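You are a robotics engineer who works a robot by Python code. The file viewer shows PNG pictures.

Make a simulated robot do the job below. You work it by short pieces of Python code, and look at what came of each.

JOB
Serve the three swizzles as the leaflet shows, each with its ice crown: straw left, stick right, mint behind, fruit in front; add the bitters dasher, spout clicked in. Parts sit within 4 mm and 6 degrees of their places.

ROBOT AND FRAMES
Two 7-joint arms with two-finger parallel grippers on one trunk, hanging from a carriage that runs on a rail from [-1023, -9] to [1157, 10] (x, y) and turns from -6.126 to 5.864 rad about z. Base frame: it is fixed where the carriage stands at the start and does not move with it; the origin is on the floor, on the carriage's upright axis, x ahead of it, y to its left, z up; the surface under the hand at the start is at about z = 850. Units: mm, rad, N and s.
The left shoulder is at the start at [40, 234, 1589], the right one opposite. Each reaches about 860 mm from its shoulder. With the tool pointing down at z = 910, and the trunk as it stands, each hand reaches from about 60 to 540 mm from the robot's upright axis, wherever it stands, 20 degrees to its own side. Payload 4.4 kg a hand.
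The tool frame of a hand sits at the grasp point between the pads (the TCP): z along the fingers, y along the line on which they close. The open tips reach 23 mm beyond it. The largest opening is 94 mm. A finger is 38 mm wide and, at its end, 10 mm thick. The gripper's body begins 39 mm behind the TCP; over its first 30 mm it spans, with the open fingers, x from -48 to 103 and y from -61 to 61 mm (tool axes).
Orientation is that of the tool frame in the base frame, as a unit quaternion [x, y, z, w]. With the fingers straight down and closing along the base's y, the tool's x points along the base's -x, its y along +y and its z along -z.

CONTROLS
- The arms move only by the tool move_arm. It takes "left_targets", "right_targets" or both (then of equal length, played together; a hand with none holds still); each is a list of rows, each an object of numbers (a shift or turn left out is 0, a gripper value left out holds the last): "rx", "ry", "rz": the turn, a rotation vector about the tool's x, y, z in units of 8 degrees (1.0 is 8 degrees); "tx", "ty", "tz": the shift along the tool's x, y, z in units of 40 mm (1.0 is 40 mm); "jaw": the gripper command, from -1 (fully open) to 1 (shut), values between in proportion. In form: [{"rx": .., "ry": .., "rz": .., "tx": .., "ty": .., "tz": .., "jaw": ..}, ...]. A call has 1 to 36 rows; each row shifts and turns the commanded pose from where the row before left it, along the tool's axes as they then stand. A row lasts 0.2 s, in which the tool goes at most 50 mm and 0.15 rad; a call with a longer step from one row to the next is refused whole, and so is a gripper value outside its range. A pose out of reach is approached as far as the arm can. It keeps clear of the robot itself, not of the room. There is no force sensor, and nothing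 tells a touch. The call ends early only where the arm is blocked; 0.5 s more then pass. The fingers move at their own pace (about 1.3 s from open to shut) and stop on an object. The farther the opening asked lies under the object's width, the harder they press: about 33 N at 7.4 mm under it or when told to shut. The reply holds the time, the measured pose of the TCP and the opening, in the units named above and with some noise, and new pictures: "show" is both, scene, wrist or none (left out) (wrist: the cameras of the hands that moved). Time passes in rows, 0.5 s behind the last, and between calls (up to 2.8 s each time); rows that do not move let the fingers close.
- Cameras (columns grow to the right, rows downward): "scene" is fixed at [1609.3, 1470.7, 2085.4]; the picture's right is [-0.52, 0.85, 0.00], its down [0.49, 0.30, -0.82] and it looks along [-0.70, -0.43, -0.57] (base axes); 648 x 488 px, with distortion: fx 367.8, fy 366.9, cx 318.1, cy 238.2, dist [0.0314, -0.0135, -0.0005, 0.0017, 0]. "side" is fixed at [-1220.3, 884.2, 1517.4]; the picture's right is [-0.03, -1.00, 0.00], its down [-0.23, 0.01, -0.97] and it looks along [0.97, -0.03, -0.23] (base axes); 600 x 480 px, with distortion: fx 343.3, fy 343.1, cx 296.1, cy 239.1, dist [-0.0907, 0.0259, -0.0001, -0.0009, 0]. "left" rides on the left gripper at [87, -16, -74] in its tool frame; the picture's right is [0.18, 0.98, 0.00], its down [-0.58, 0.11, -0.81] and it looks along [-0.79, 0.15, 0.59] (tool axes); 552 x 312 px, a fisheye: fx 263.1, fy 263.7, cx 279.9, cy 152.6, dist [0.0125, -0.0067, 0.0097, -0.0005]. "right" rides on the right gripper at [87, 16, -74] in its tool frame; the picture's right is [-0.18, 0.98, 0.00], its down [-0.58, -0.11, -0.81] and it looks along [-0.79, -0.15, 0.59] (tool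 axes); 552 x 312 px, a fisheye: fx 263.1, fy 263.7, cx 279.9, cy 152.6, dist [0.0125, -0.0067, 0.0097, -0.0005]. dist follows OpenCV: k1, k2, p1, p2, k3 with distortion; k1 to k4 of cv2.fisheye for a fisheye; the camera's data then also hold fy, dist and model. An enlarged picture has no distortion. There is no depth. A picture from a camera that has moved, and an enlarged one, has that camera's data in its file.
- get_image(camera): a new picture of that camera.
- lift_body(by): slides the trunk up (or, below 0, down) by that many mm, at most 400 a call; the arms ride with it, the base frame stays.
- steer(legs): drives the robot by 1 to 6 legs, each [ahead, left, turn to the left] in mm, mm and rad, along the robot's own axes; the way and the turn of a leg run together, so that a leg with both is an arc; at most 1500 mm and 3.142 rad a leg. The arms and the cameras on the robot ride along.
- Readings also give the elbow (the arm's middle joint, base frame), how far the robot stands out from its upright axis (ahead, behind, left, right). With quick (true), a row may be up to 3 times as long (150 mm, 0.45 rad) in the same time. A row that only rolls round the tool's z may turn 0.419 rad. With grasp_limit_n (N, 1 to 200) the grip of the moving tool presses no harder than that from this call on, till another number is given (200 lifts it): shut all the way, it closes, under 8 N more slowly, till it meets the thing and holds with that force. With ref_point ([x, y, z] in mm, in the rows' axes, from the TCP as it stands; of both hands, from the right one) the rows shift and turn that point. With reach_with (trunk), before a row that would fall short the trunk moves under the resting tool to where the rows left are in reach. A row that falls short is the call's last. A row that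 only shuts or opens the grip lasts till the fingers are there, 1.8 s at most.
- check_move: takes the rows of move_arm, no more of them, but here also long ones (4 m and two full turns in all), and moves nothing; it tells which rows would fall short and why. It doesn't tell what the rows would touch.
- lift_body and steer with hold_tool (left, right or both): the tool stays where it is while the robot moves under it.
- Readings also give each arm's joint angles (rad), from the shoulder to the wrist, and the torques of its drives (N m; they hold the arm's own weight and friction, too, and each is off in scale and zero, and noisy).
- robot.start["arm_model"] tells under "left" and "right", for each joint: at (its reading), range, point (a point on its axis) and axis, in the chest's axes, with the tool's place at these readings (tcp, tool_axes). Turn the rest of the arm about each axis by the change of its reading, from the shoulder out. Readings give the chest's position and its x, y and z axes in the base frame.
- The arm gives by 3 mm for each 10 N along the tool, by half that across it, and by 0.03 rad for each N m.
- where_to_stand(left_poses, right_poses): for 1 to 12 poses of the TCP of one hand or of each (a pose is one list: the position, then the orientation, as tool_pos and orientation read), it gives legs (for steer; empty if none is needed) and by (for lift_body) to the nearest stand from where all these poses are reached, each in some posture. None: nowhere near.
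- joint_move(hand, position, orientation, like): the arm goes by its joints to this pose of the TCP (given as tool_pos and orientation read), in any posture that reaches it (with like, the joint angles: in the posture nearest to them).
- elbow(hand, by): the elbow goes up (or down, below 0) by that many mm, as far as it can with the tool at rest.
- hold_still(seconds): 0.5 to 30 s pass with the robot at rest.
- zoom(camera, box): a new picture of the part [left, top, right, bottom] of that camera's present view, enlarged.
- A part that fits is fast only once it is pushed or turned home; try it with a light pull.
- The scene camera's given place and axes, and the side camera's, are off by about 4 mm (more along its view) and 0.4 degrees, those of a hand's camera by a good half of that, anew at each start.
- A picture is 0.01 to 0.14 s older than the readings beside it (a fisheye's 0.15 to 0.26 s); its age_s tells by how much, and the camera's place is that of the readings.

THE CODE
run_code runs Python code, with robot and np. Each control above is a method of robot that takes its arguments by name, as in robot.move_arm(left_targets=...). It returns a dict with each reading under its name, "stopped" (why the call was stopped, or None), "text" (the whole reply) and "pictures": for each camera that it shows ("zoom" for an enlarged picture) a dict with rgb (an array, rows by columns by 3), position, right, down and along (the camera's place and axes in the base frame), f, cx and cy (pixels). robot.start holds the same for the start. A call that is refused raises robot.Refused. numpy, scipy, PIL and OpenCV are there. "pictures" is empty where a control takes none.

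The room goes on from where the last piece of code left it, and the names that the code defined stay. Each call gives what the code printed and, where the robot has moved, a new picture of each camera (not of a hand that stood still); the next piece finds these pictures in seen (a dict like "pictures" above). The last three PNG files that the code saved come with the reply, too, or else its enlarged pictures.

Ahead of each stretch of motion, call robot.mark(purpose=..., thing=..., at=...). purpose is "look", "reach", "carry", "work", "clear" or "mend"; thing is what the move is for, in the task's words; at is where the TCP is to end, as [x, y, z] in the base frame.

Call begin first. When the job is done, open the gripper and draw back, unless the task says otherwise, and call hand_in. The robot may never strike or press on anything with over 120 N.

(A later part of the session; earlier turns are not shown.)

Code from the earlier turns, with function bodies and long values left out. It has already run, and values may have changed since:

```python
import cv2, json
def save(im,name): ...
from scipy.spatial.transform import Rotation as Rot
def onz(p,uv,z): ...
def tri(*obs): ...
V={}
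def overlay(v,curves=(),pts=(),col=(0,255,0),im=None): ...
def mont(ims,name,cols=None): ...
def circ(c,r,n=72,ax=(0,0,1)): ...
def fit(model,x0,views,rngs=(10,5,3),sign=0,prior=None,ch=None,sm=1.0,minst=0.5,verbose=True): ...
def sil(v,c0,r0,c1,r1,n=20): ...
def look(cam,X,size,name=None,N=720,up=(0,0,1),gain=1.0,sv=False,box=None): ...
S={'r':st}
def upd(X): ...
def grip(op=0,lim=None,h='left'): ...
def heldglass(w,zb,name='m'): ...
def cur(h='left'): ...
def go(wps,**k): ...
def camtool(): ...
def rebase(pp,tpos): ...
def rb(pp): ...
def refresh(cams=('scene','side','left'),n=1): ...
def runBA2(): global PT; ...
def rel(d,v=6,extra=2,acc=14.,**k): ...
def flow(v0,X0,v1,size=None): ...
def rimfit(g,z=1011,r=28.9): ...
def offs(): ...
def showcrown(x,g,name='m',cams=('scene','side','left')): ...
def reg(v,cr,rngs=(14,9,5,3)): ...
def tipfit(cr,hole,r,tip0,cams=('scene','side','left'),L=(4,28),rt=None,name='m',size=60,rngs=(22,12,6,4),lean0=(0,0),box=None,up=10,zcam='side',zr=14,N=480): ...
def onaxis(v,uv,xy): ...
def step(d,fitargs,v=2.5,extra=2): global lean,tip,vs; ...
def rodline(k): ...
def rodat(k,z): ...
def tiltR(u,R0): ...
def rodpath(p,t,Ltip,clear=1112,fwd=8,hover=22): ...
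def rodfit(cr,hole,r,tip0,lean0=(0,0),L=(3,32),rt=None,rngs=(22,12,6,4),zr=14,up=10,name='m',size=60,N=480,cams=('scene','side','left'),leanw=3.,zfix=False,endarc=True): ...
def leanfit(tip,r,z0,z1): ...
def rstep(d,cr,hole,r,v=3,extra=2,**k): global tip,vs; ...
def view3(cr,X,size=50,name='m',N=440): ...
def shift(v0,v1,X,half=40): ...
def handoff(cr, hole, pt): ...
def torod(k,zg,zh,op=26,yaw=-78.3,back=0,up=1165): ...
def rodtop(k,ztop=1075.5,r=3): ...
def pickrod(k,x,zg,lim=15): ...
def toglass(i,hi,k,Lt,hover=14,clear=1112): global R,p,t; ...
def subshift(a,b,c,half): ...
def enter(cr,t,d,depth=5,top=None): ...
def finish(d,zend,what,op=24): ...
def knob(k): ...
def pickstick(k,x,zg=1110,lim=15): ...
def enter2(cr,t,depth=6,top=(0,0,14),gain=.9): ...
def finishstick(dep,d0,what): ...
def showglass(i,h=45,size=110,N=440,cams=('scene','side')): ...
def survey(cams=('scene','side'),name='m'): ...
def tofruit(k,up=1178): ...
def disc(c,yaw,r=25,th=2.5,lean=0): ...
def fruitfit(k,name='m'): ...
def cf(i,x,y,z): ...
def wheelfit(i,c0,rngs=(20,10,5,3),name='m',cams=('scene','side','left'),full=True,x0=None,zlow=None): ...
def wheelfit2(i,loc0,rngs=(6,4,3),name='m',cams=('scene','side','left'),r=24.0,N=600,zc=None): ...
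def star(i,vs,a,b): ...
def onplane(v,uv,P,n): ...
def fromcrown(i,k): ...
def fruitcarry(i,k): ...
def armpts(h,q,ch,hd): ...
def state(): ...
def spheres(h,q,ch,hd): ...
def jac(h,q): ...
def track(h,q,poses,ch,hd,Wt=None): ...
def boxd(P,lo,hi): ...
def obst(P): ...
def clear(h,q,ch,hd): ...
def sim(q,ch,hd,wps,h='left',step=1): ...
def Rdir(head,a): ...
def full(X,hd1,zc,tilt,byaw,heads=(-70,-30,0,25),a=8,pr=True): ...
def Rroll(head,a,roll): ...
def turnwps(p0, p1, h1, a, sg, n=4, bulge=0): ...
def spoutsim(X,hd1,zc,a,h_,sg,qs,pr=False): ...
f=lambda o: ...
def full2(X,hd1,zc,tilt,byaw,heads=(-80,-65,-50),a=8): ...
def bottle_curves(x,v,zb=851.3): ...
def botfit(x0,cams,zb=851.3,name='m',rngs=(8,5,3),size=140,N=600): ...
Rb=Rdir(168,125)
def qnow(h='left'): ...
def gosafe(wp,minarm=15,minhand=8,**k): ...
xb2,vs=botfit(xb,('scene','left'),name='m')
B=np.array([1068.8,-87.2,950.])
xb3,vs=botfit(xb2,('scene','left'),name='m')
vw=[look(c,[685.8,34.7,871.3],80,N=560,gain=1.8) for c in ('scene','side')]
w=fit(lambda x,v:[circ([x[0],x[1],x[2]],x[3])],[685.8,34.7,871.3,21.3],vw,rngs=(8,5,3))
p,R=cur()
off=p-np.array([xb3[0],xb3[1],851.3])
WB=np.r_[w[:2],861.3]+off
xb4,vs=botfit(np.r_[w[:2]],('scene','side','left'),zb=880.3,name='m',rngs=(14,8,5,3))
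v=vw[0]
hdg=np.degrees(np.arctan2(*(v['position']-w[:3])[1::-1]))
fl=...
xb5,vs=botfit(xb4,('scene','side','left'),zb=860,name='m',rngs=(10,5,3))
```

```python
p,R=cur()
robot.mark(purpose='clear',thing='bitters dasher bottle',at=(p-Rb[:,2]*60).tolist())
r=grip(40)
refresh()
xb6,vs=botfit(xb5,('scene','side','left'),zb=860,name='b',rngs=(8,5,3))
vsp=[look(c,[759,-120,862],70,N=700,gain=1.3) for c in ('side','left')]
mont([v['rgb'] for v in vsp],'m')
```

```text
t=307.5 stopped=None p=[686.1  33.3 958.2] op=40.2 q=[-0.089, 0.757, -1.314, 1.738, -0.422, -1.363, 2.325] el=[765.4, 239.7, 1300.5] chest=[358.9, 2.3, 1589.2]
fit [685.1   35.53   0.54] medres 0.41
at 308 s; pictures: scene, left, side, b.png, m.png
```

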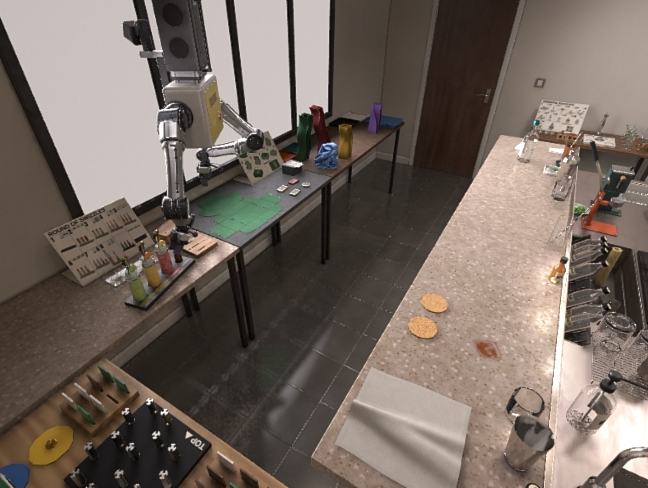

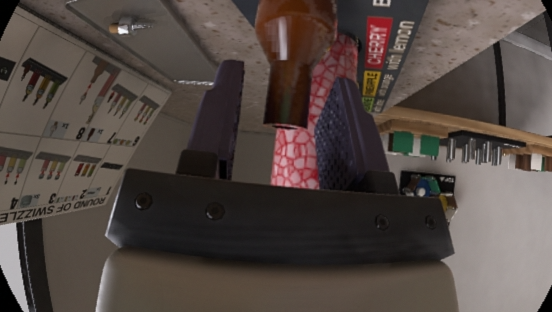

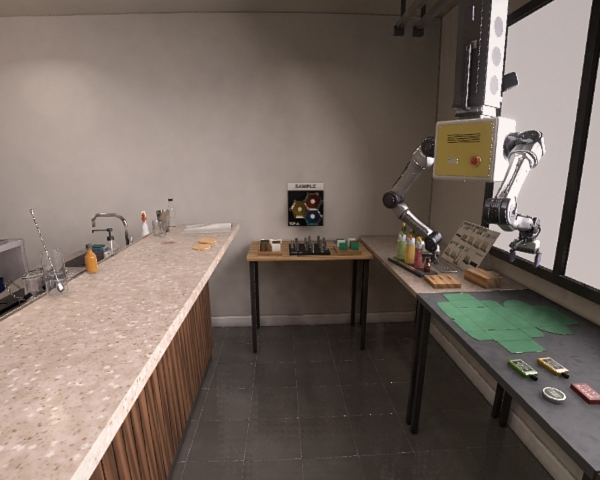

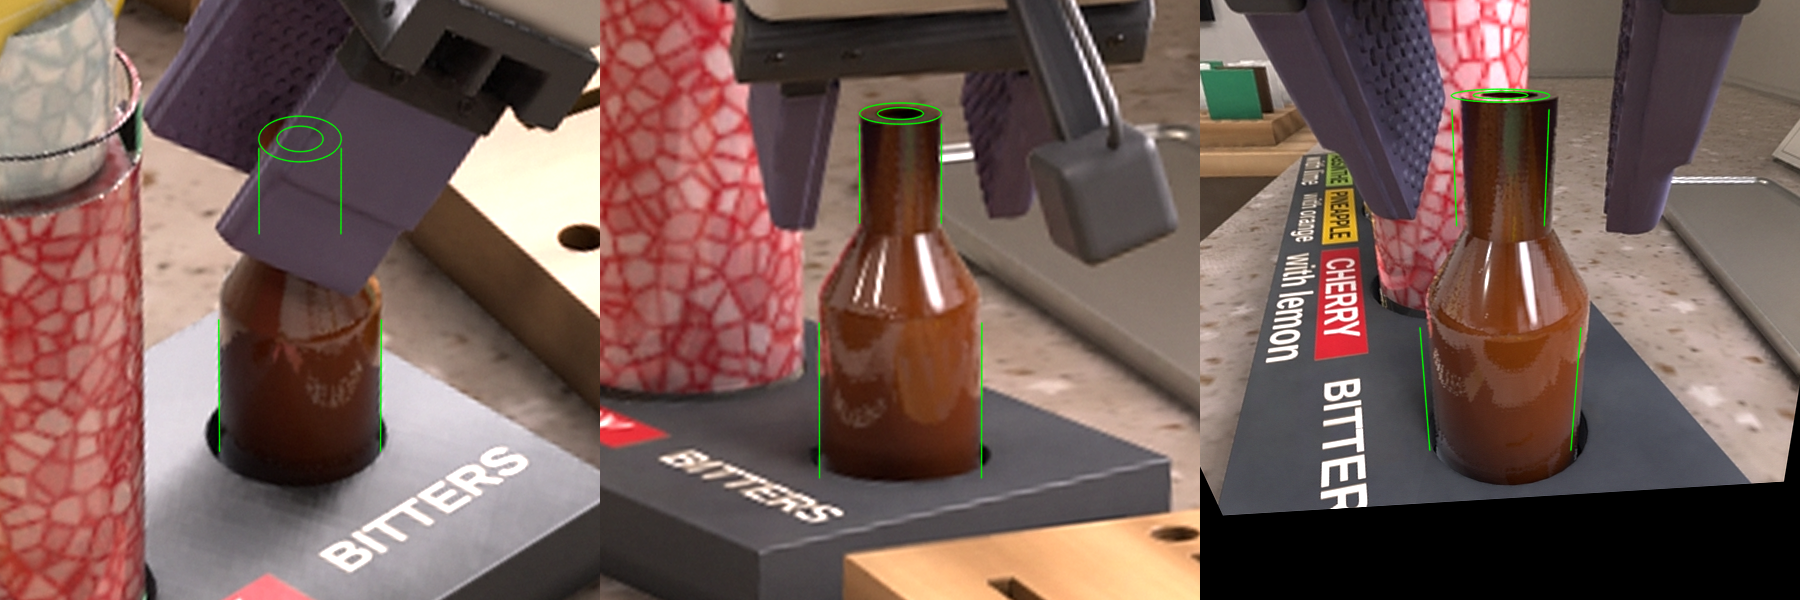

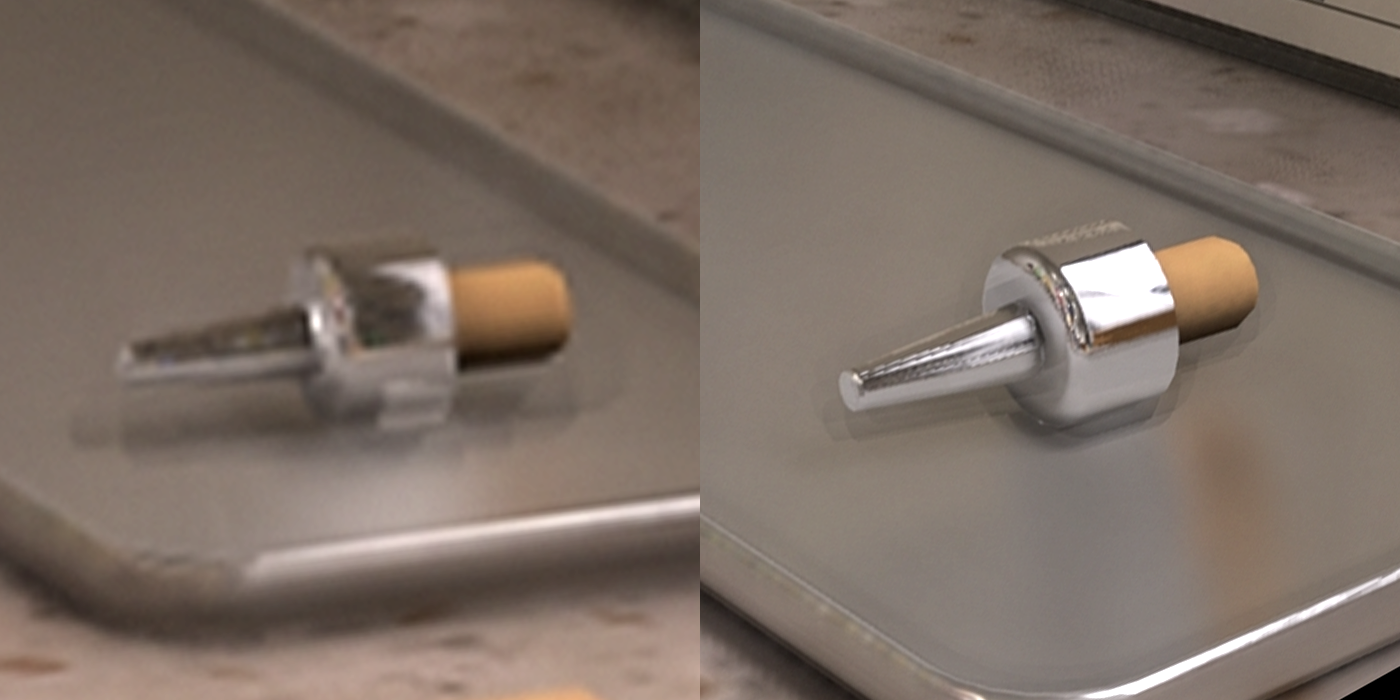

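```python
def ring(c,u,r,v=None,part=None,N=40):
    u=np.array(u,float);u/=np.linalg.norm(u)
    if v is None: e1=np.cross(u,[0.3,0.2,1]);a=np.linspace(0,2*np.pi,N)
    else:
        d=v['position']-c;e1=d-u*(u@d);a=np.radians(np.linspace(*(part or (-180,180)),N))
    e1=e1/np.linalg.norm(e1);e2=np.cross(u,e1)
    return np.array(c)+r*(np.cos(a)[:,None]*e1+np.sin(a)[:,None]*e2)
SH=dict(Lc=14.,rc=5.,L1=12.,r1=9.3,Ln=34.,rn0=3.7,rn1=2.0)
def spout_curves(C,u,v,s=None):
    s=s or SH;u=np.array(u,float);u/=np.linalg.norm(u);C=np.array(C,float)
    top=(v['position']-C)@u>0
    o=sil(v,C-u*(s['Lc']-2),s['rc'],C-u*(6 if top else 1),s['rc'])+sil(v,C+u*1,s['r1'],C+u*(s['L1']-2.5),s['r1'])+sil(v,C+u*(s['L1']+4),s['rn0']-.3,C+u*(s['Ln']-1),s['rn1']+.08)
    o+=[ring(C,u,s['r1'],v,(-80,80)),ring(C-u*s['Lc'],u,s['rc']-.7,v,(-70,70) if top else None),ring(C+u*s['Ln'],u,s['rn1'],v,None if top else (-70,70))]
    return o
def udir(h,e): h,e=np.radians([h,e]);return np.array([np.cos(h)*np.cos(e),np.sin(h)*np.cos(e),np.sin(e)])
T_,res=tri((vsp[0],(124,362)),(vsp[1],(151,390)));print(T_,res)
views=vsp+[V['spnear']]
keys=['Lc','rc','L1','r1','Ln','rn1']
def mdl(x,v):
    s=dict(SH);s.update(zip(keys,x[5:11]));d=x[11:14] if v is views[1] else (x[14:17] if v is views[2] else np.zeros(3))
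    return spout_curves(x[:3]+d,udir(x[3],x[4]),v,s)
x0=np.r_[757.8,-130.5,862.7,82,0,[SH[k] for k in keys],np.zeros(6)]
x=fit(mdl,x0,views,rngs=(22,14,8,5,3),prior=lambda x:np.r_[x[11:]*3,(x[7]-12)*5])
mont([cv2.resize(overlay(v,mdl(x,v)),(640,640)) for v in views],'m')
```

```text
[759.96 -95.68 864.04] [0.47 0.47]
fit [ 759.59 -128.88  863.09   81.79   -1.27   13.82    4.92   13.67    9.38   30.63    0.01    0.12   -1.92    0.08   -2.04    0.66    0.89] medres 0.35
at 308 s; pictures: m.png
```

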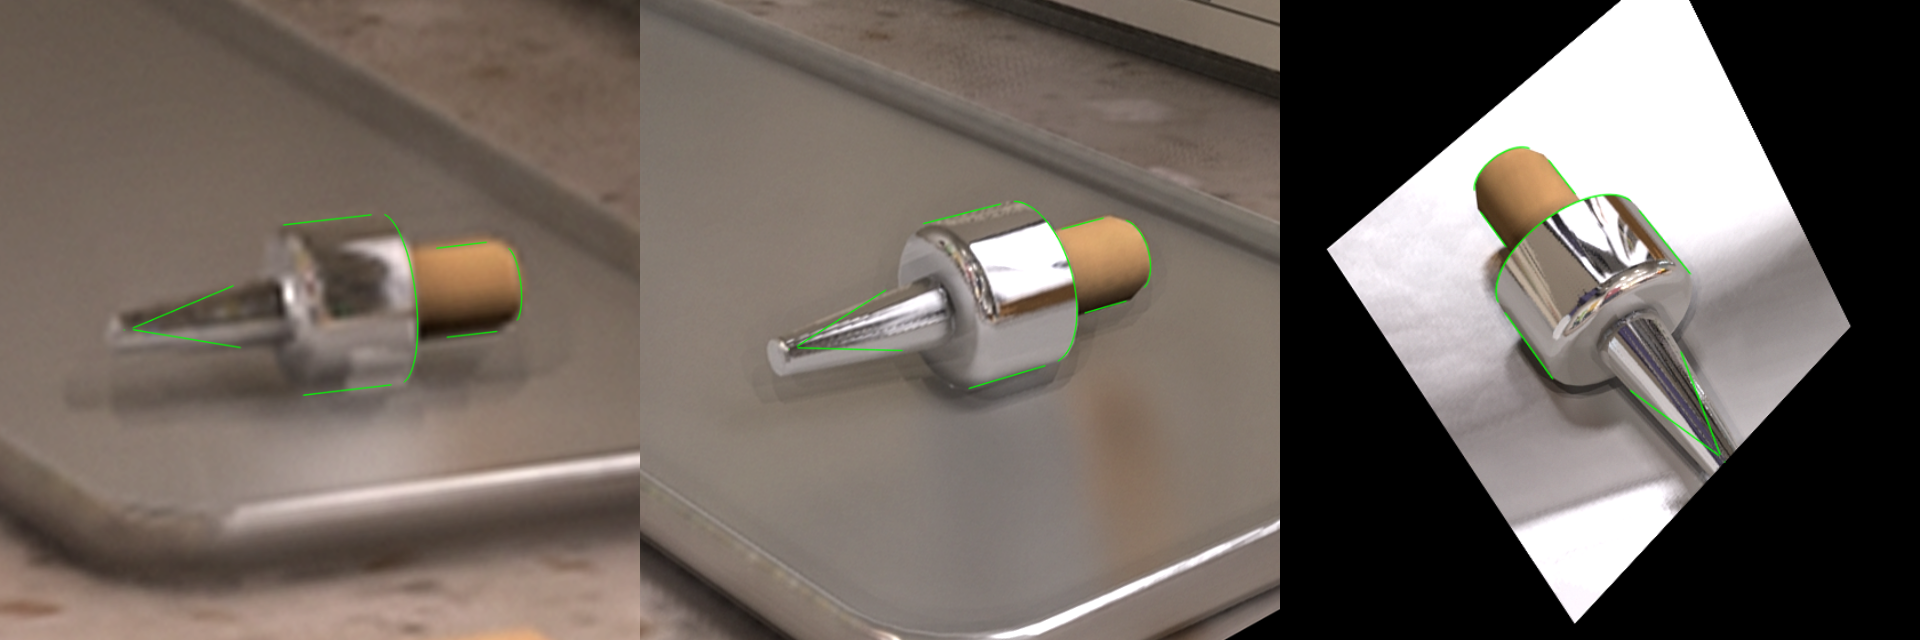

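```python
keys=['Lc','rc','r1','Ln']
SH.update(L1=13.,rn1=2.0,rn0=3.9)
def mdl(x,v):
    s=dict(SH);s.update(zip(keys,x[5:9]));d=x[9:12] if v is views[1] else (x[12:15] if v is views[2] else np.zeros(3))
    return spout_curves(x[:3]+d,udir(x[3],x[4]),v,s)
x0=np.r_[759.6,-128.9,863.1,82,0,13.8,4.9,9.4,34,0.1,-1.9,0,-2,.7,.9]
x=fit(mdl,x0,views,rngs=(8,5,3),prior=lambda x:np.r_[x[9:]*3])
mont([cv2.resize(overlay(v,mdl(x,v)),(640,640)) for v in views],'m')
```

```text
fit [ 758.27 -128.24  863.4    82.18   -1.74   13.78    4.91    9.44   33.53    0.08   -1.22    0.48   -0.75    0.      0.54] medres 0.26
at 308 s; pictures: m.png
```

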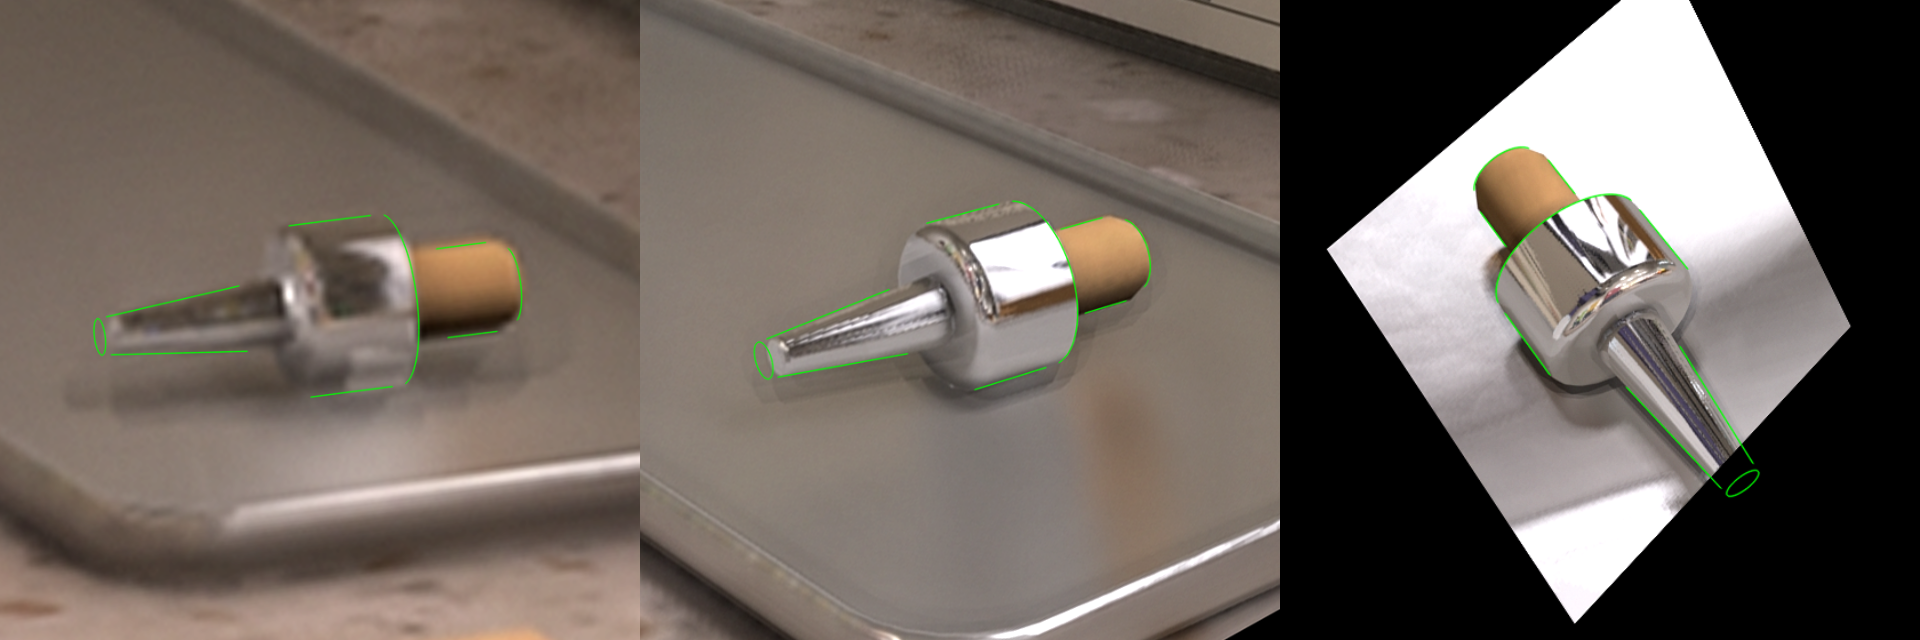

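```python
SH.update(Lc=14.,rc=4.95,r1=9.45,Ln=32.,L1=12.5,rn0=3.7,rn1=1.9)
print('rim',onz(vsp[0],(450,527),859),onz(vsp[1],(560,655),859),onz(vsp[1],(300,140),859),onz(vsp[1],(60,590),859))
C0=np.array([758.3,-128.2,863.4]);u0=udir(82.1,0);Rs=Rdir(82.1,90)
SPg=C0+u0*20+[0,0,-9.45+1.5+23];print(SPg)
MO=np.array([685.1,35.5,955.0])
_ob=obst
def obst(P):
    d=_ob(P);rho=np.linalg.norm(P[:,:2]-MO[:2],axis=1)
    d['bottle']=np.minimum(np.hypot(np.maximum(0,rho-10),np.maximum(0,P[:,2]-956)),np.hypot(np.maximum(0,rho-19),np.maximum(0,P[:,2]-920)))
    return d
ch,hd=state();p,R=cur()
wp1=[dict(p=p-Rb[:,2]*55,v=25,b=15),dict(p=[665,-112,1000],R=Rs,b=50,op=38),dict(p=SPg+[0,0,75],b=25),dict(p=SPg+[0,0,30],v=20)]
qa,o=sim(qnow(),ch,hd,wp1);print(o,qa)
qb,o=sim(qa,ch,hd,[dict(p=SPg)]);print(o,qb)
def placewps(p0,h_,Pm):
    return [dict(p=p0+[0,0,25],v=14,b=8),dict(p=p0+[-35,0,80],b=30)]+turnwps(p0+[-120,0,130],Pm+[-62,5,52],h_,0,-1,n=4)+[dict(p=Pm+[-10,0,36],b=12,v=25),dict(p=Pm+[0,0,22],v=10)]
for h_ in (-85,-75,-65):
    Rm=Rdir(h_,0);Pm=MO+[0,0,20]-Rm[:,2]*15
    qc,o=sim(qb,ch,hd,placewps(SPg,h_,Pm));print(h_,o,qc)
    qd,o=sim(qc,ch,hd,[dict(p=Pm)]);print('   ',o,qd)
save(np.zeros((8,8,3),np.uint8),'m.png')
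```

```text
rim [ 708.6  -105.52  859.  ] [705.93 -96.88 859.  ] [ 817.92 -162.61  859.  ] [741.54 -72.37 859.  ]
[ 761.05 -108.39  878.45]
{'leaf': 101, 'win': 260, 'low': 73, 'bottle': 48, 'armdrink': 41, 'handdrink': 19, 'self': 202, 'lim': 50, 'err': 0, 'n': 22} [ 0.56  0.69 -1.71  1.34  0.74 -0.75  0.38]
{'leaf': 86, 'win': 261, 'low': 54, 'bottle': 52, 'armdrink': 31, 'handdrink': 19, 'self': 255, 'lim': 85, 'err': 0, 'n': 3} [ 0.54  0.62 -1.71  1.2   0.77 -0.67  0.33]
-85 {'leaf': 91, 'win': 261, 'low': 64, 'bottle': 46, 'armdrink': 33, 'handdrink': 0, 'self': 208, 'lim': 39, 'err': 0, 'n': 36} [ 0.14  0.76 -1.98  1.22 -1.81 -1.61 -0.47]
    {'leaf': 316, 'win': 458, 'low': 55, 'bottle': 43, 'armdrink': 81, 'handdrink': 27, 'self': 270, 'lim': 38, 'err': 0, 'n': 3} [ 0.12  0.7  -1.97  1.09 -1.79 -1.63 -0.41]
-75 {'leaf': 91, 'win': 261, 'low': 64, 'bottle': 46, 'armdrink': 34, 'handdrink': 5, 'self': 206, 'lim': 29, 'err': 0, 'n': 35} [ 0.13  0.73 -1.99  1.25 -1.65 -1.7  -0.53]
    {'leaf': 306, 'win': 458, 'low': 55, 'bottle': 43, 'armdrink': 84, 'handdrink': 40, 'self': 264, 'lim': 30, 'err': 0, 'n': 3} [ 0.11  0.67 -1.98  1.12 -1.63 -1.7  -0.46]
-65 {'leaf': 91, 'win': 261, 'low': 64, 'bottle': 46, 'armdrink': 33, 'handdrink': 12, 'self': 205, 'lim': 16, 'err': 0, 'n': 35} [ 0.12  0.69 -1.99  1.27 -1.5  -1.79 -0.57]
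    {'leaf': 296, 'win': 458, 'low': 55, 'bottle': 43, 'armdrink': 87, 'handdrink': 52, 'self': 257, 'lim': 21, 'err': 0, 'n': 3} [ 0.1   0.63 -1.98  1.14 -1.48 -1.79 -0.5 ]
at 308 s; pictures: m.png
```

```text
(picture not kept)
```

```python
go([dict(p=p-Rb[:,2]*52,v=25)],extra=0)
robot.mark(purpose='reach',thing='spout',at=SPg.tolist())
r=gosafe(wp1[1:],extra=2)
refresh()
vs=[look(c,C0+u0*8,70,N=640,gain=1.2) for c in ('side','left')]
def spfit(C,h,e,vs,rngs=(14,8,5,3),pe=3.):
    x=fit(lambda x,v:spout_curves(x[:3],udir(x[3],x[4]),v),np.r_[C,h,e],vs,rngs=rngs,prior=lambda x:[(x[4]-e)*pe]);return x
xs=fit(lambda x,v:spout_curves([x[0],x[1],C0[2]],udir(x[2],0),v),[C0[0],C0[1],82.1],vs[1:],rngs=(20,12,6,3))
mont([overlay(v,spout_curves([xs[0],xs[1],C0[2]],udir(xs[2],0),v)) for v in vs],'m')
```

```text
4 rows t=308.7 stopped=None p=[ 655.8   40.  1001.7] op=40.2 q=[-0.124, 0.785, -1.337, 1.911, -0.447, -1.508, 2.302] el=[764.3, 253.4, 1306.6] chest=[358.8, 2.3, 1588.9]
   err mm [-1.13  0.5   0.9 ] deg [ 0.09 -0.13  0.23]
sim {'leaf': 101, 'win': 260, 'low': 84, 'bottle': 59, 'armdrink': 42, 'handdrink': 19, 'self': 202, 'lim': 51, 'err': 0, 'n': 20} [ 0.57  0.69 -1.71  1.35  0.74 -0.74  0.39]
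22 rows t=313.1 stopped=None p=[ 760.6 -107.6  906.2] op=37.9 q=[0.571, 0.684, -1.726, 1.339, 0.742, -0.735, 0.391] el=[844.6, 77.8, 1326.8] chest=[358.9, 2.3, 1589.0]
   err mm [-0.45  0.79 -2.25] deg [-0.    0.   -0.05]
fit [ 758.01 -127.89   82.57] medres 0.54
at 313 s; pictures: scene, left, side, m.png
```

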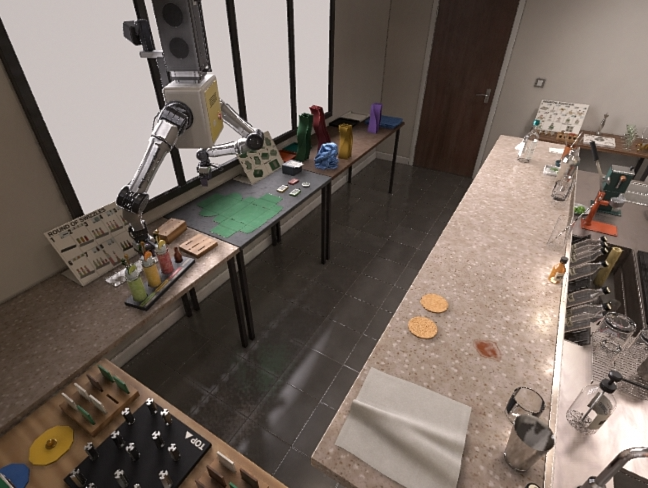

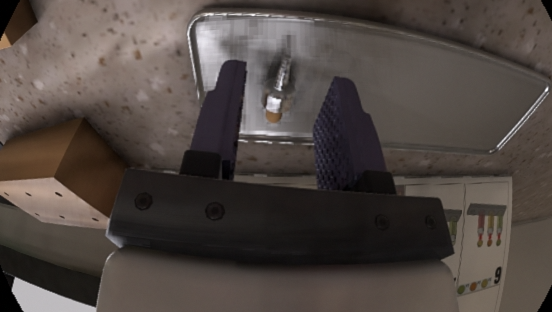

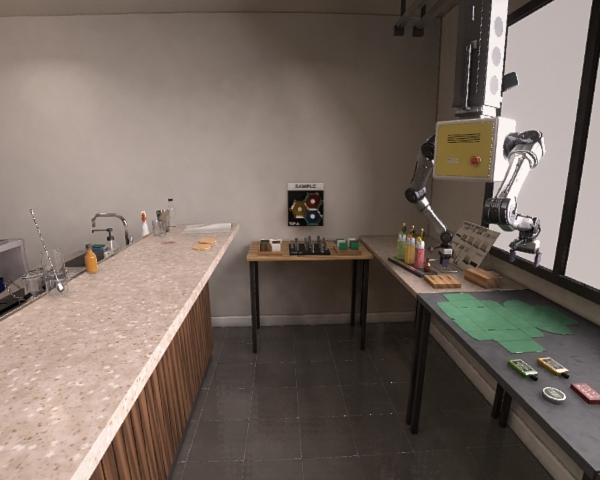

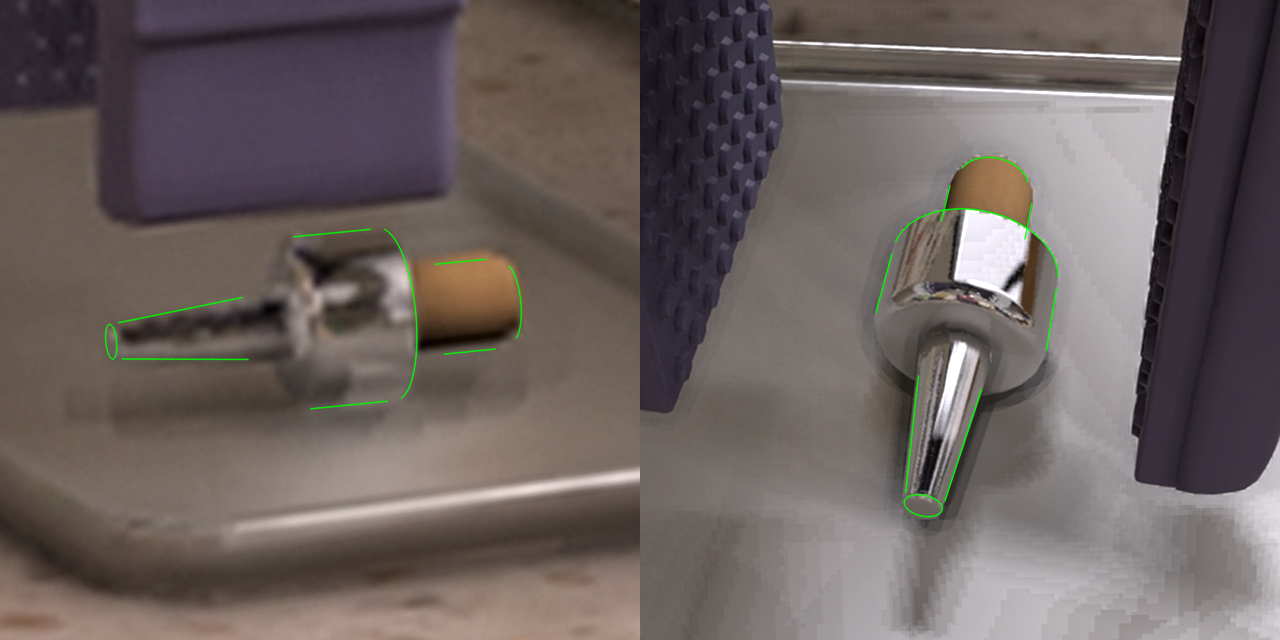

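```python
p,R=cur();op=S['r']['left_opening']
def tipedges(p,R,op,sg=-1):
    P=lambda x,y,z:p+R@[x,y,z]
    yo=sg*(op/2+9.2);yi=sg*op/2
    return [np.linspace(P(-14,yo,23),P(14,yo,23),20),np.linspace(P(-19,yo,6),P(-19,yo,19),12),np.linspace(P(19,yi,6),P(19,yi,19),12)]
v=vs[0]
xf=fit(lambda x,v:tipedges(p+u0*x[0]+[0,0,x[1]],R,op),[0,0],[v],rngs=(24,12,6,3))
xsd=fit(lambda x,v:spout_curves(np.r_[xs[:2],C0[2]]+u0*x[0]+[0,0,x[1]],udir(xs[2],x[2]),v),[0,.8,-1],[v],rngs=(8,5,3))
a=overlay(v,tipedges(p+u0*xf[0]+[0,0,xf[1]],R,op));a=overlay(v,spout_curves(np.r_[xs[:2],C0[2]]+u0*xsd[0]+[0,0,xsd[1]],udir(xs[2],xsd[2]),v),im=a)
mont([a,overlay(vs[1],tipedges(p,R,op)+tipedges(p,R,op,1))],'m')
Cs=np.r_[xs[:2],C0[2]]+u0*xsd[0]+[0,0,xsd[1]];pt=p+u0*xf[0]+[0,0,xf[1]]
print('collar base in tool axes (side)',R.T@(Cs-pt),' (hand cam)',R.T@(np.r_[xs[:2],C0[2]]-p))
```

```text
fit [0.42 1.34] medres 0.78
fit [ 0.1   0.62 -0.56] medres 0.4
collar base in tool axes (side) [-20.78   0.22  43.53]  (hand cam) [-20.46   0.22  42.8 ]
at 313 s; pictures: m.png
```

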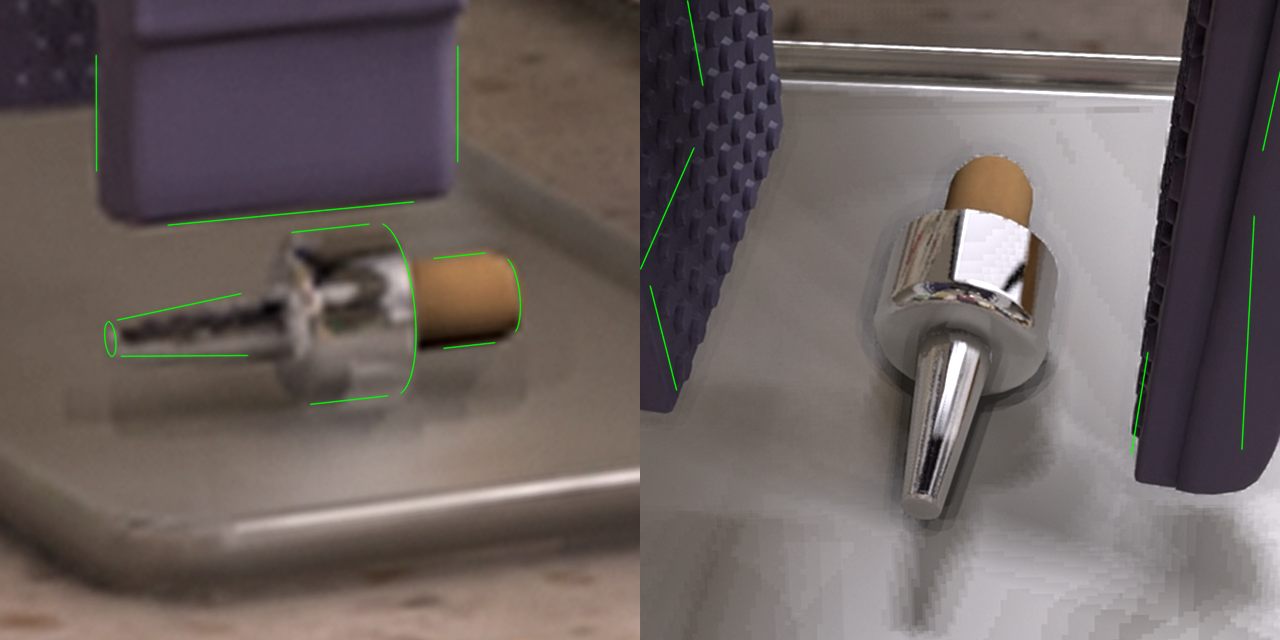

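```python
d=R@np.array([-0.9,0.2,28.2])
r=go([dict(p=p+d*[1,1,.6],v=10,b=3),dict(p=p+d,v=5)],extra=2)
refresh()
vs=[look(c,C0+u0*8,70,N=640,gain=1.2) for c in ('side','left')]
p,R=cur()
xs2=fit(lambda x,v:spout_curves([x[0],x[1],C0[2]],udir(x[2],0),v),xs,vs[1:],rngs=(20,12,6,3))
xf=fit(lambda x,v:tipedges(p+u0*x[0]+[0,0,x[1]],R,op),[0,0],vs[:1],rngs=(18,12,6,3))
pt=p+u0*xf[0]+[0,0,xf[1]]
print('side',R.T@(Cs-pt),'hand',R.T@(np.r_[xs2[:2],C0[2]]-p))
mont([overlay(vs[0],tipedges(pt,R,op)),overlay(vs[1],spout_curves(np.r_[xs2[:2],C0[2]],udir(xs2[2],0),vs[1]))],'m')
```

```text
7 rows t=314.8 stopped=None p=[ 762.  -108.7  879.8] op=37.9 q=[0.545, 0.618, -1.726, 1.196, 0.78, -0.67, 0.333] el=[827.3, 65.3, 1309.3] chest=[358.9, 2.3, 1589.0]
   err mm [ 1.33 -0.18  1.8 ] deg [-0.    0.   -0.05]
fit [ 757.7  -128.99   81.88] medres 0.39
fit [0.32 0.3 ] medres 0.71
side [-19.78  -1.31  16.09] hand [-20.68  -1.47  16.4 ]
at 315 s; pictures: scene, left, side, m.png
```

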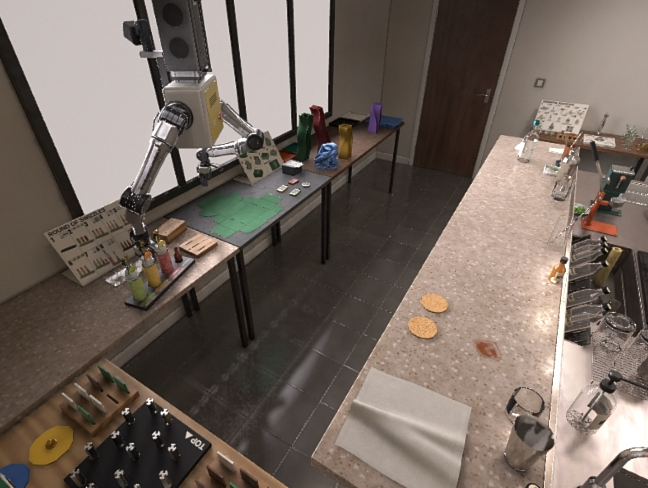

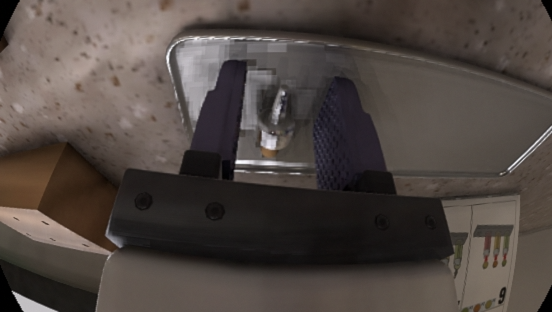

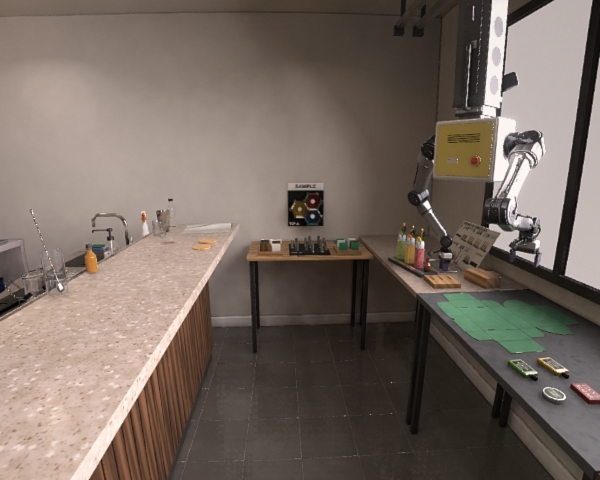

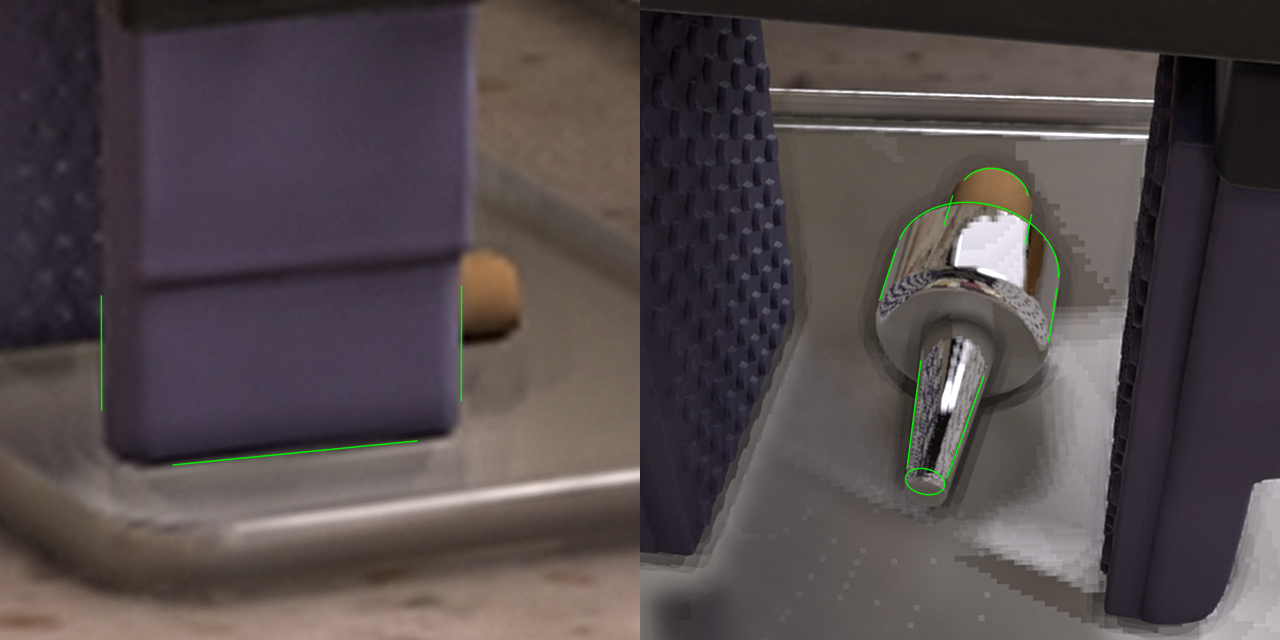

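```python
r=grip(0,lim=35)
refresh()
p,R=cur()
vs=[look(c,C0+u0*8,70,N=640,gain=1.3) for c in ('side','left')]
xh=spfit(p+R@[-20,0,16],82.1,0,vs[1:],pe=1.)
print('in tool',R.T@(xh[:3]-p),R.T@udir(*xh[3:]))
mont([overlay(v,spout_curves(xh[:3],udir(*xh[3:]),v)) for v in vs],'m')
ch,hd=state()
def placewps(p0,h_,Pm,a=(-125,-15,125),b=(-85,-5,50)):
    return [dict(p=p0+[0,0,22],v=14,b=8),dict(p=p0+[-45,-8,80],b=30)]+turnwps(p0+a,Pm+b,h_,0,-1,n=4)+[dict(p=Pm+[-15,0,36],b=14,v=30),dict(p=Pm+[0,0,24],v=12)]
for h_ in (-75,-70):
  for a,b in [((-125,-15,125),(-85,-5,50)),((-150,-15,110),(-95,-10,45)),((-150,0,100),(-100,0,40))]:
    Rm=Rdir(h_,0);Pm=MO+[0,0,20]-Rm[:,2]*16
    qc,o=sim(qnow(),ch,hd,placewps(p,h_,Pm,a,b));print(h_,a,b,o,qc)
```

```text
t=315.8 stopped=None p=[ 761.9 -108.8  879.8] op=17.2 q=[0.545, 0.616, -1.726, 1.196, 0.78, -0.67, 0.333] el=[827.3, 65.3, 1309.3] chest=[358.9, 2.3, 1589.0]
fit [ 759.55 -126.96  864.93   84.08   -1.1 ] medres 0.32
in tool [-18.31   0.16  14.87] [ 1.   -0.03  0.02]
-75 (-125, -15, 125) (-85, -5, 50) {'leaf': 90, 'win': 255, 'low': 65, 'bottle': 47, 'armdrink': 35, 'handdrink': 20, 'self': 203, 'lim': 25, 'err': 0, 'n': 36} [ 0.17  0.72 -2.06  1.26 -1.61 -1.74 -0.54]
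-75 (-150, -15, 110) (-95, -10, 45) {'leaf': 90, 'win': 255, 'low': 65, 'bottle': 47, 'armdrink': 35, 'handdrink': 20, 'self': 203, 'lim': 22, 'err': 0, 'n': 36} [ 0.2   0.71 -2.12  1.26 -1.57 -1.76 -0.54]
-75 (-150, 0, 100) (-100, 0, 40) {'leaf': 90, 'win': 255, 'low': 65, 'bottle': 47, 'armdrink': 35, 'handdrink': 20, 'self': 208, 'lim': 21, 'err': 0, 'n': 36} [ 0.18  0.71 -2.1   1.26 -1.59 -1.75 -0.54]
-70 (-125, -15, 125) (-85, -5, 50) {'leaf': 90, 'win': 255, 'low': 65, 'bottle': 47, 'armdrink': 35, 'handdrink': 20, 'self': 202, 'lim': 18, 'err': 0, 'n': 35} [ 0.16  0.7  -2.07  1.27 -1.53 -1.78 -0.56]
-70 (-150, -15, 110) (-95, -10, 45) {'leaf': 90, 'win': 255, 'low': 65, 'bottle': 47, 'armdrink': 35, 'handdrink': 20, 'self': 202, 'lim': 15, 'err': 0, 'n': 36} [ 0.19  0.69 -2.12  1.27 -1.5  -1.81 -0.55]
-70 (-150, 0, 100) (-100, 0, 40) {'leaf': 90, 'win': 255, 'low': 65, 'bottle': 47, 'armdrink': 35, 'handdrink': 20, 'self': 208, 'lim': 15, 'err': 0, 'n': 36} [ 0.18  0.69 -2.09  1.27 -1.51 -1.8  -0.55]
at 316 s; pictures: scene, left, side, m.png
```

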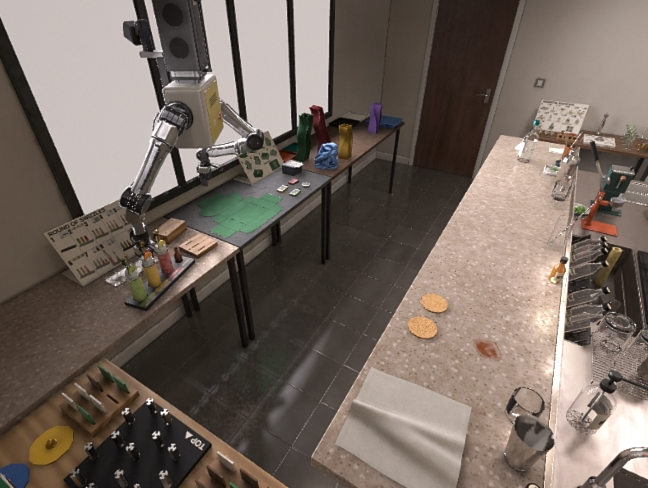

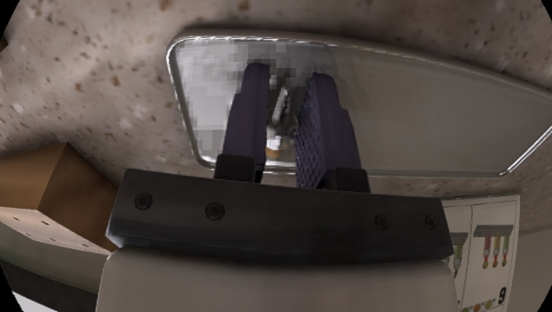

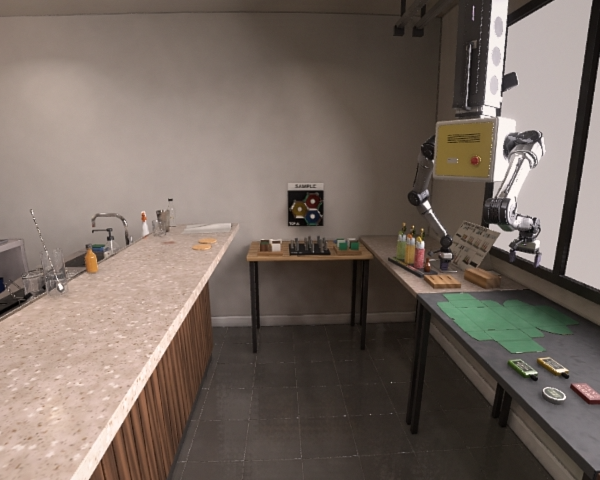

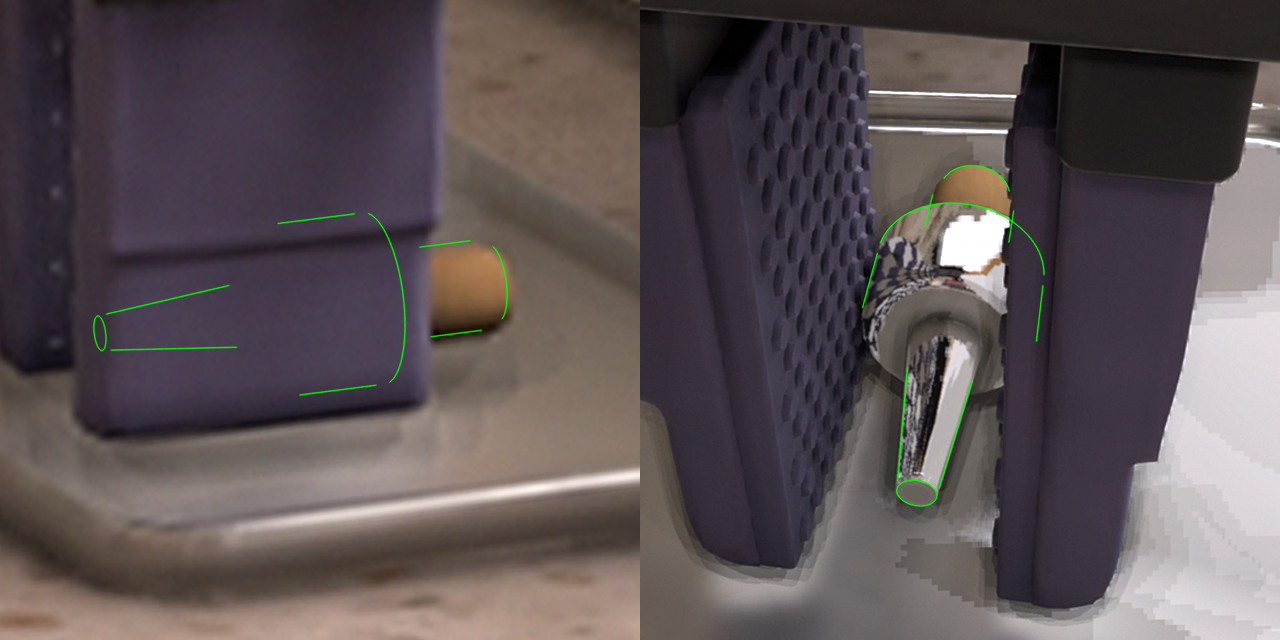

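```python
HS=-77;Rm=Rdir(HS,0);Pm=MO+[0,0,19]-Rm[:,2]*15.5
robot.mark(purpose='carry',thing='spout to the mouth of the bitters dasher',at=Pm.tolist())
p0=p.copy()
r=go([dict(p=p+[0,0,26],v=12)],extra=1)
refresh();p,R=cur()
vs=[look(c,p+R@[-12,0,15],70,N=640,gain=1.3) for c in ('side','left')]
xh=spfit(p+R@[-18.5,0,15],83,0,vs[1:],pe=1.)
print('in tool',R.T@(xh[:3]-p),R.T@udir(*xh[3:]))
mont([overlay(v,spout_curves(xh[:3],udir(*xh[3:]),v)) for v in vs],'m')
wp=placewps(p0,HS,Pm)[1:]
print(sim(qnow(),ch,hd,wp));go(wp,check='only',extra=2)
```

```text
4 rows t=317.0 stopped=None p=[ 763.5 -108.7  906.2] op=17.4 q=[0.565, 0.679, -1.712, 1.323, 0.749, -0.733, 0.374] el=[843.8, 76.6, 1322.8] chest=[358.9, 2.3, 1589.0]
   err mm [1.6 0.1 0.4] deg [-0.    0.   -0.05]
fit [ 761.36 -129.27  889.71   84.11   -1.9 ] medres 0.4
in tool [-20.67   0.71  16.49] [ 1.   -0.03  0.03]
(array([ 0.17,  0.73, -2.06,  1.25, -1.64, -1.71, -0.53]), {'leaf': 101, 'win': 256, 'low': 78, 'bottle': 47, 'armdrink': 44, 'handdrink': 21, 'self': 204, 'lim': 27, 'err': 0, 'n': 34})
36 rows; check: every row is in reach
at 317 s; pictures: scene, left, side, m.png
```

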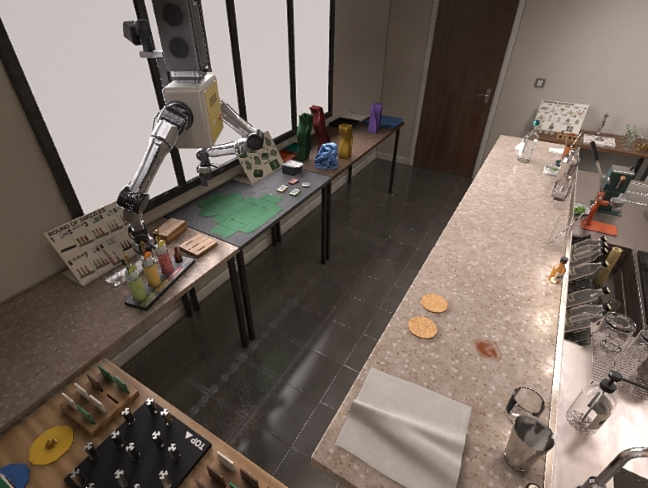

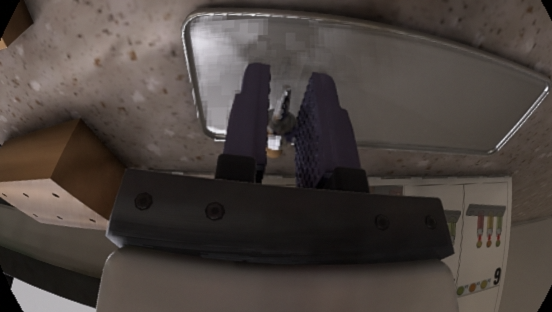

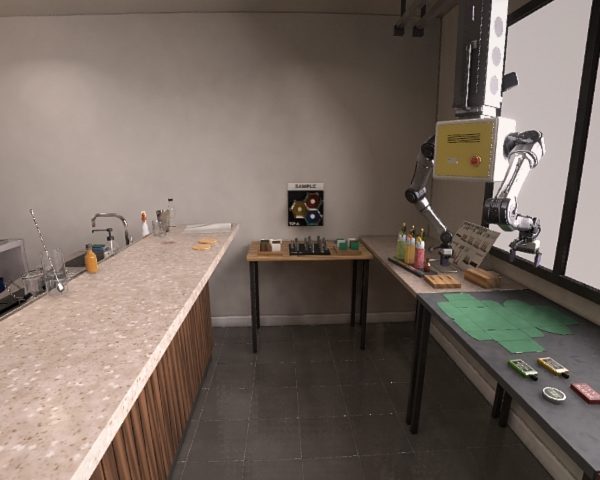

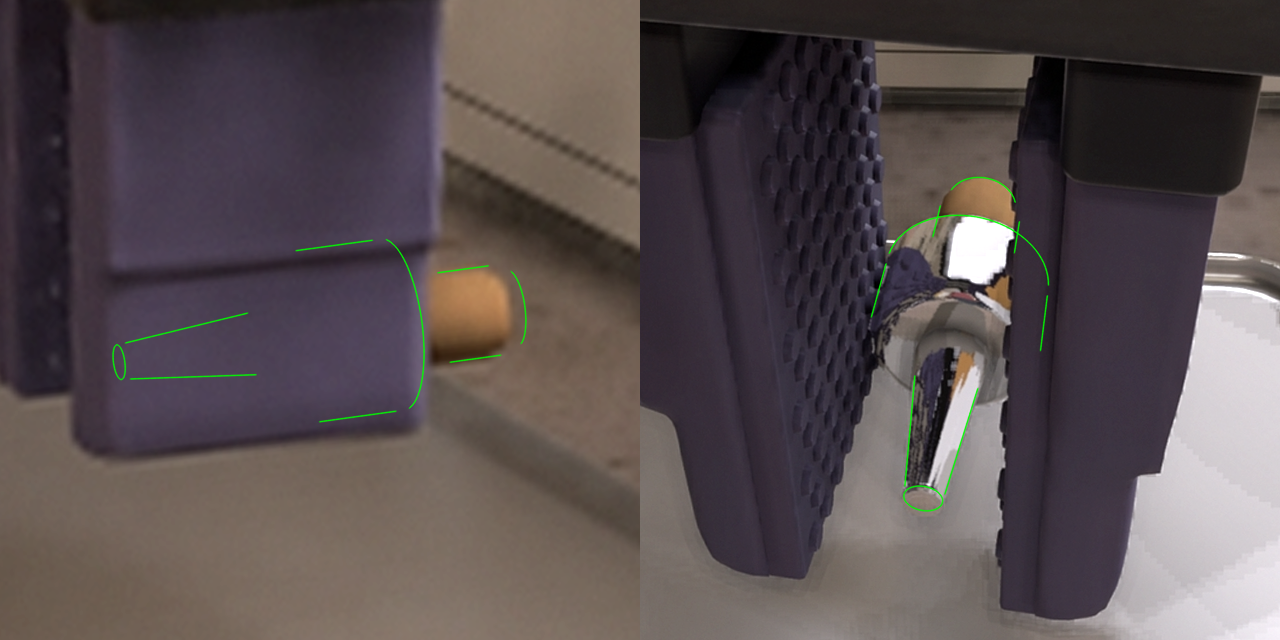

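```python
ut=np.array([1,-0.033,0.012]);ut/=np.linalg.norm(ut)
Rcor=Rot.from_rotvec(np.cross(ut,[1,0,0])).as_matrix();Rm2=Rm@Rcor;print(Rm2@ut)
Ct=np.array([-19.3,0.4,15.5]);Pm=MO-Rm2@Ct
wp=placewps(p0,HS,Pm)[1:]
wp[-3]['R']=Rm2;wp[-1]['p']=Pm+[0,0,22]
xm,_=botfit(MO[:2],('scene','side'),zb=860.5,name='b',rngs=(6,4,3))
r=gosafe(wp,extra=2,minhand=15)
refresh();p,R=cur()
vs=[look(c,MO+[0,0,12],70,N=640,gain=1.4) for c in ('scene','side','left')]
mont([overlay(v,spout_curves(p+R@Ct,R@ut,v),im=overlay(v,[circ(MO,9.5),circ(MO,5.3)],col=(255,255,0))) for v in vs],'m')
```

```text
[ 0. -0.  1.]
fit [685.1   35.79   0.08] medres 0.48
sim {'leaf': 101, 'win': 256, 'low': 74, 'bottle': 46, 'armdrink': 44, 'handdrink': 21, 'self': 204, 'lim': 26, 'err': 0, 'n': 35} [ 0.16  0.72 -2.05  1.23 -1.64 -1.72 -0.55]
Traceback (most recent call last):
  File "code165", line 7, in <module>
    r=gosafe(wp,extra=2,minhand=15)
  File "code152", line 6, in gosafe
    return go(wp,**k)
  File "code50", line 11, in go
    k.setdefault('base',cur());return _go(wps,**k)
                                      ~~~^^^^^^^^^
  File "code34", line 5, in go
    assert len(rows)<=36,len(rows)
           ^^^^^^^^^^^^^
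AssertionError: 37
at 317 s; pictures: b.png
```

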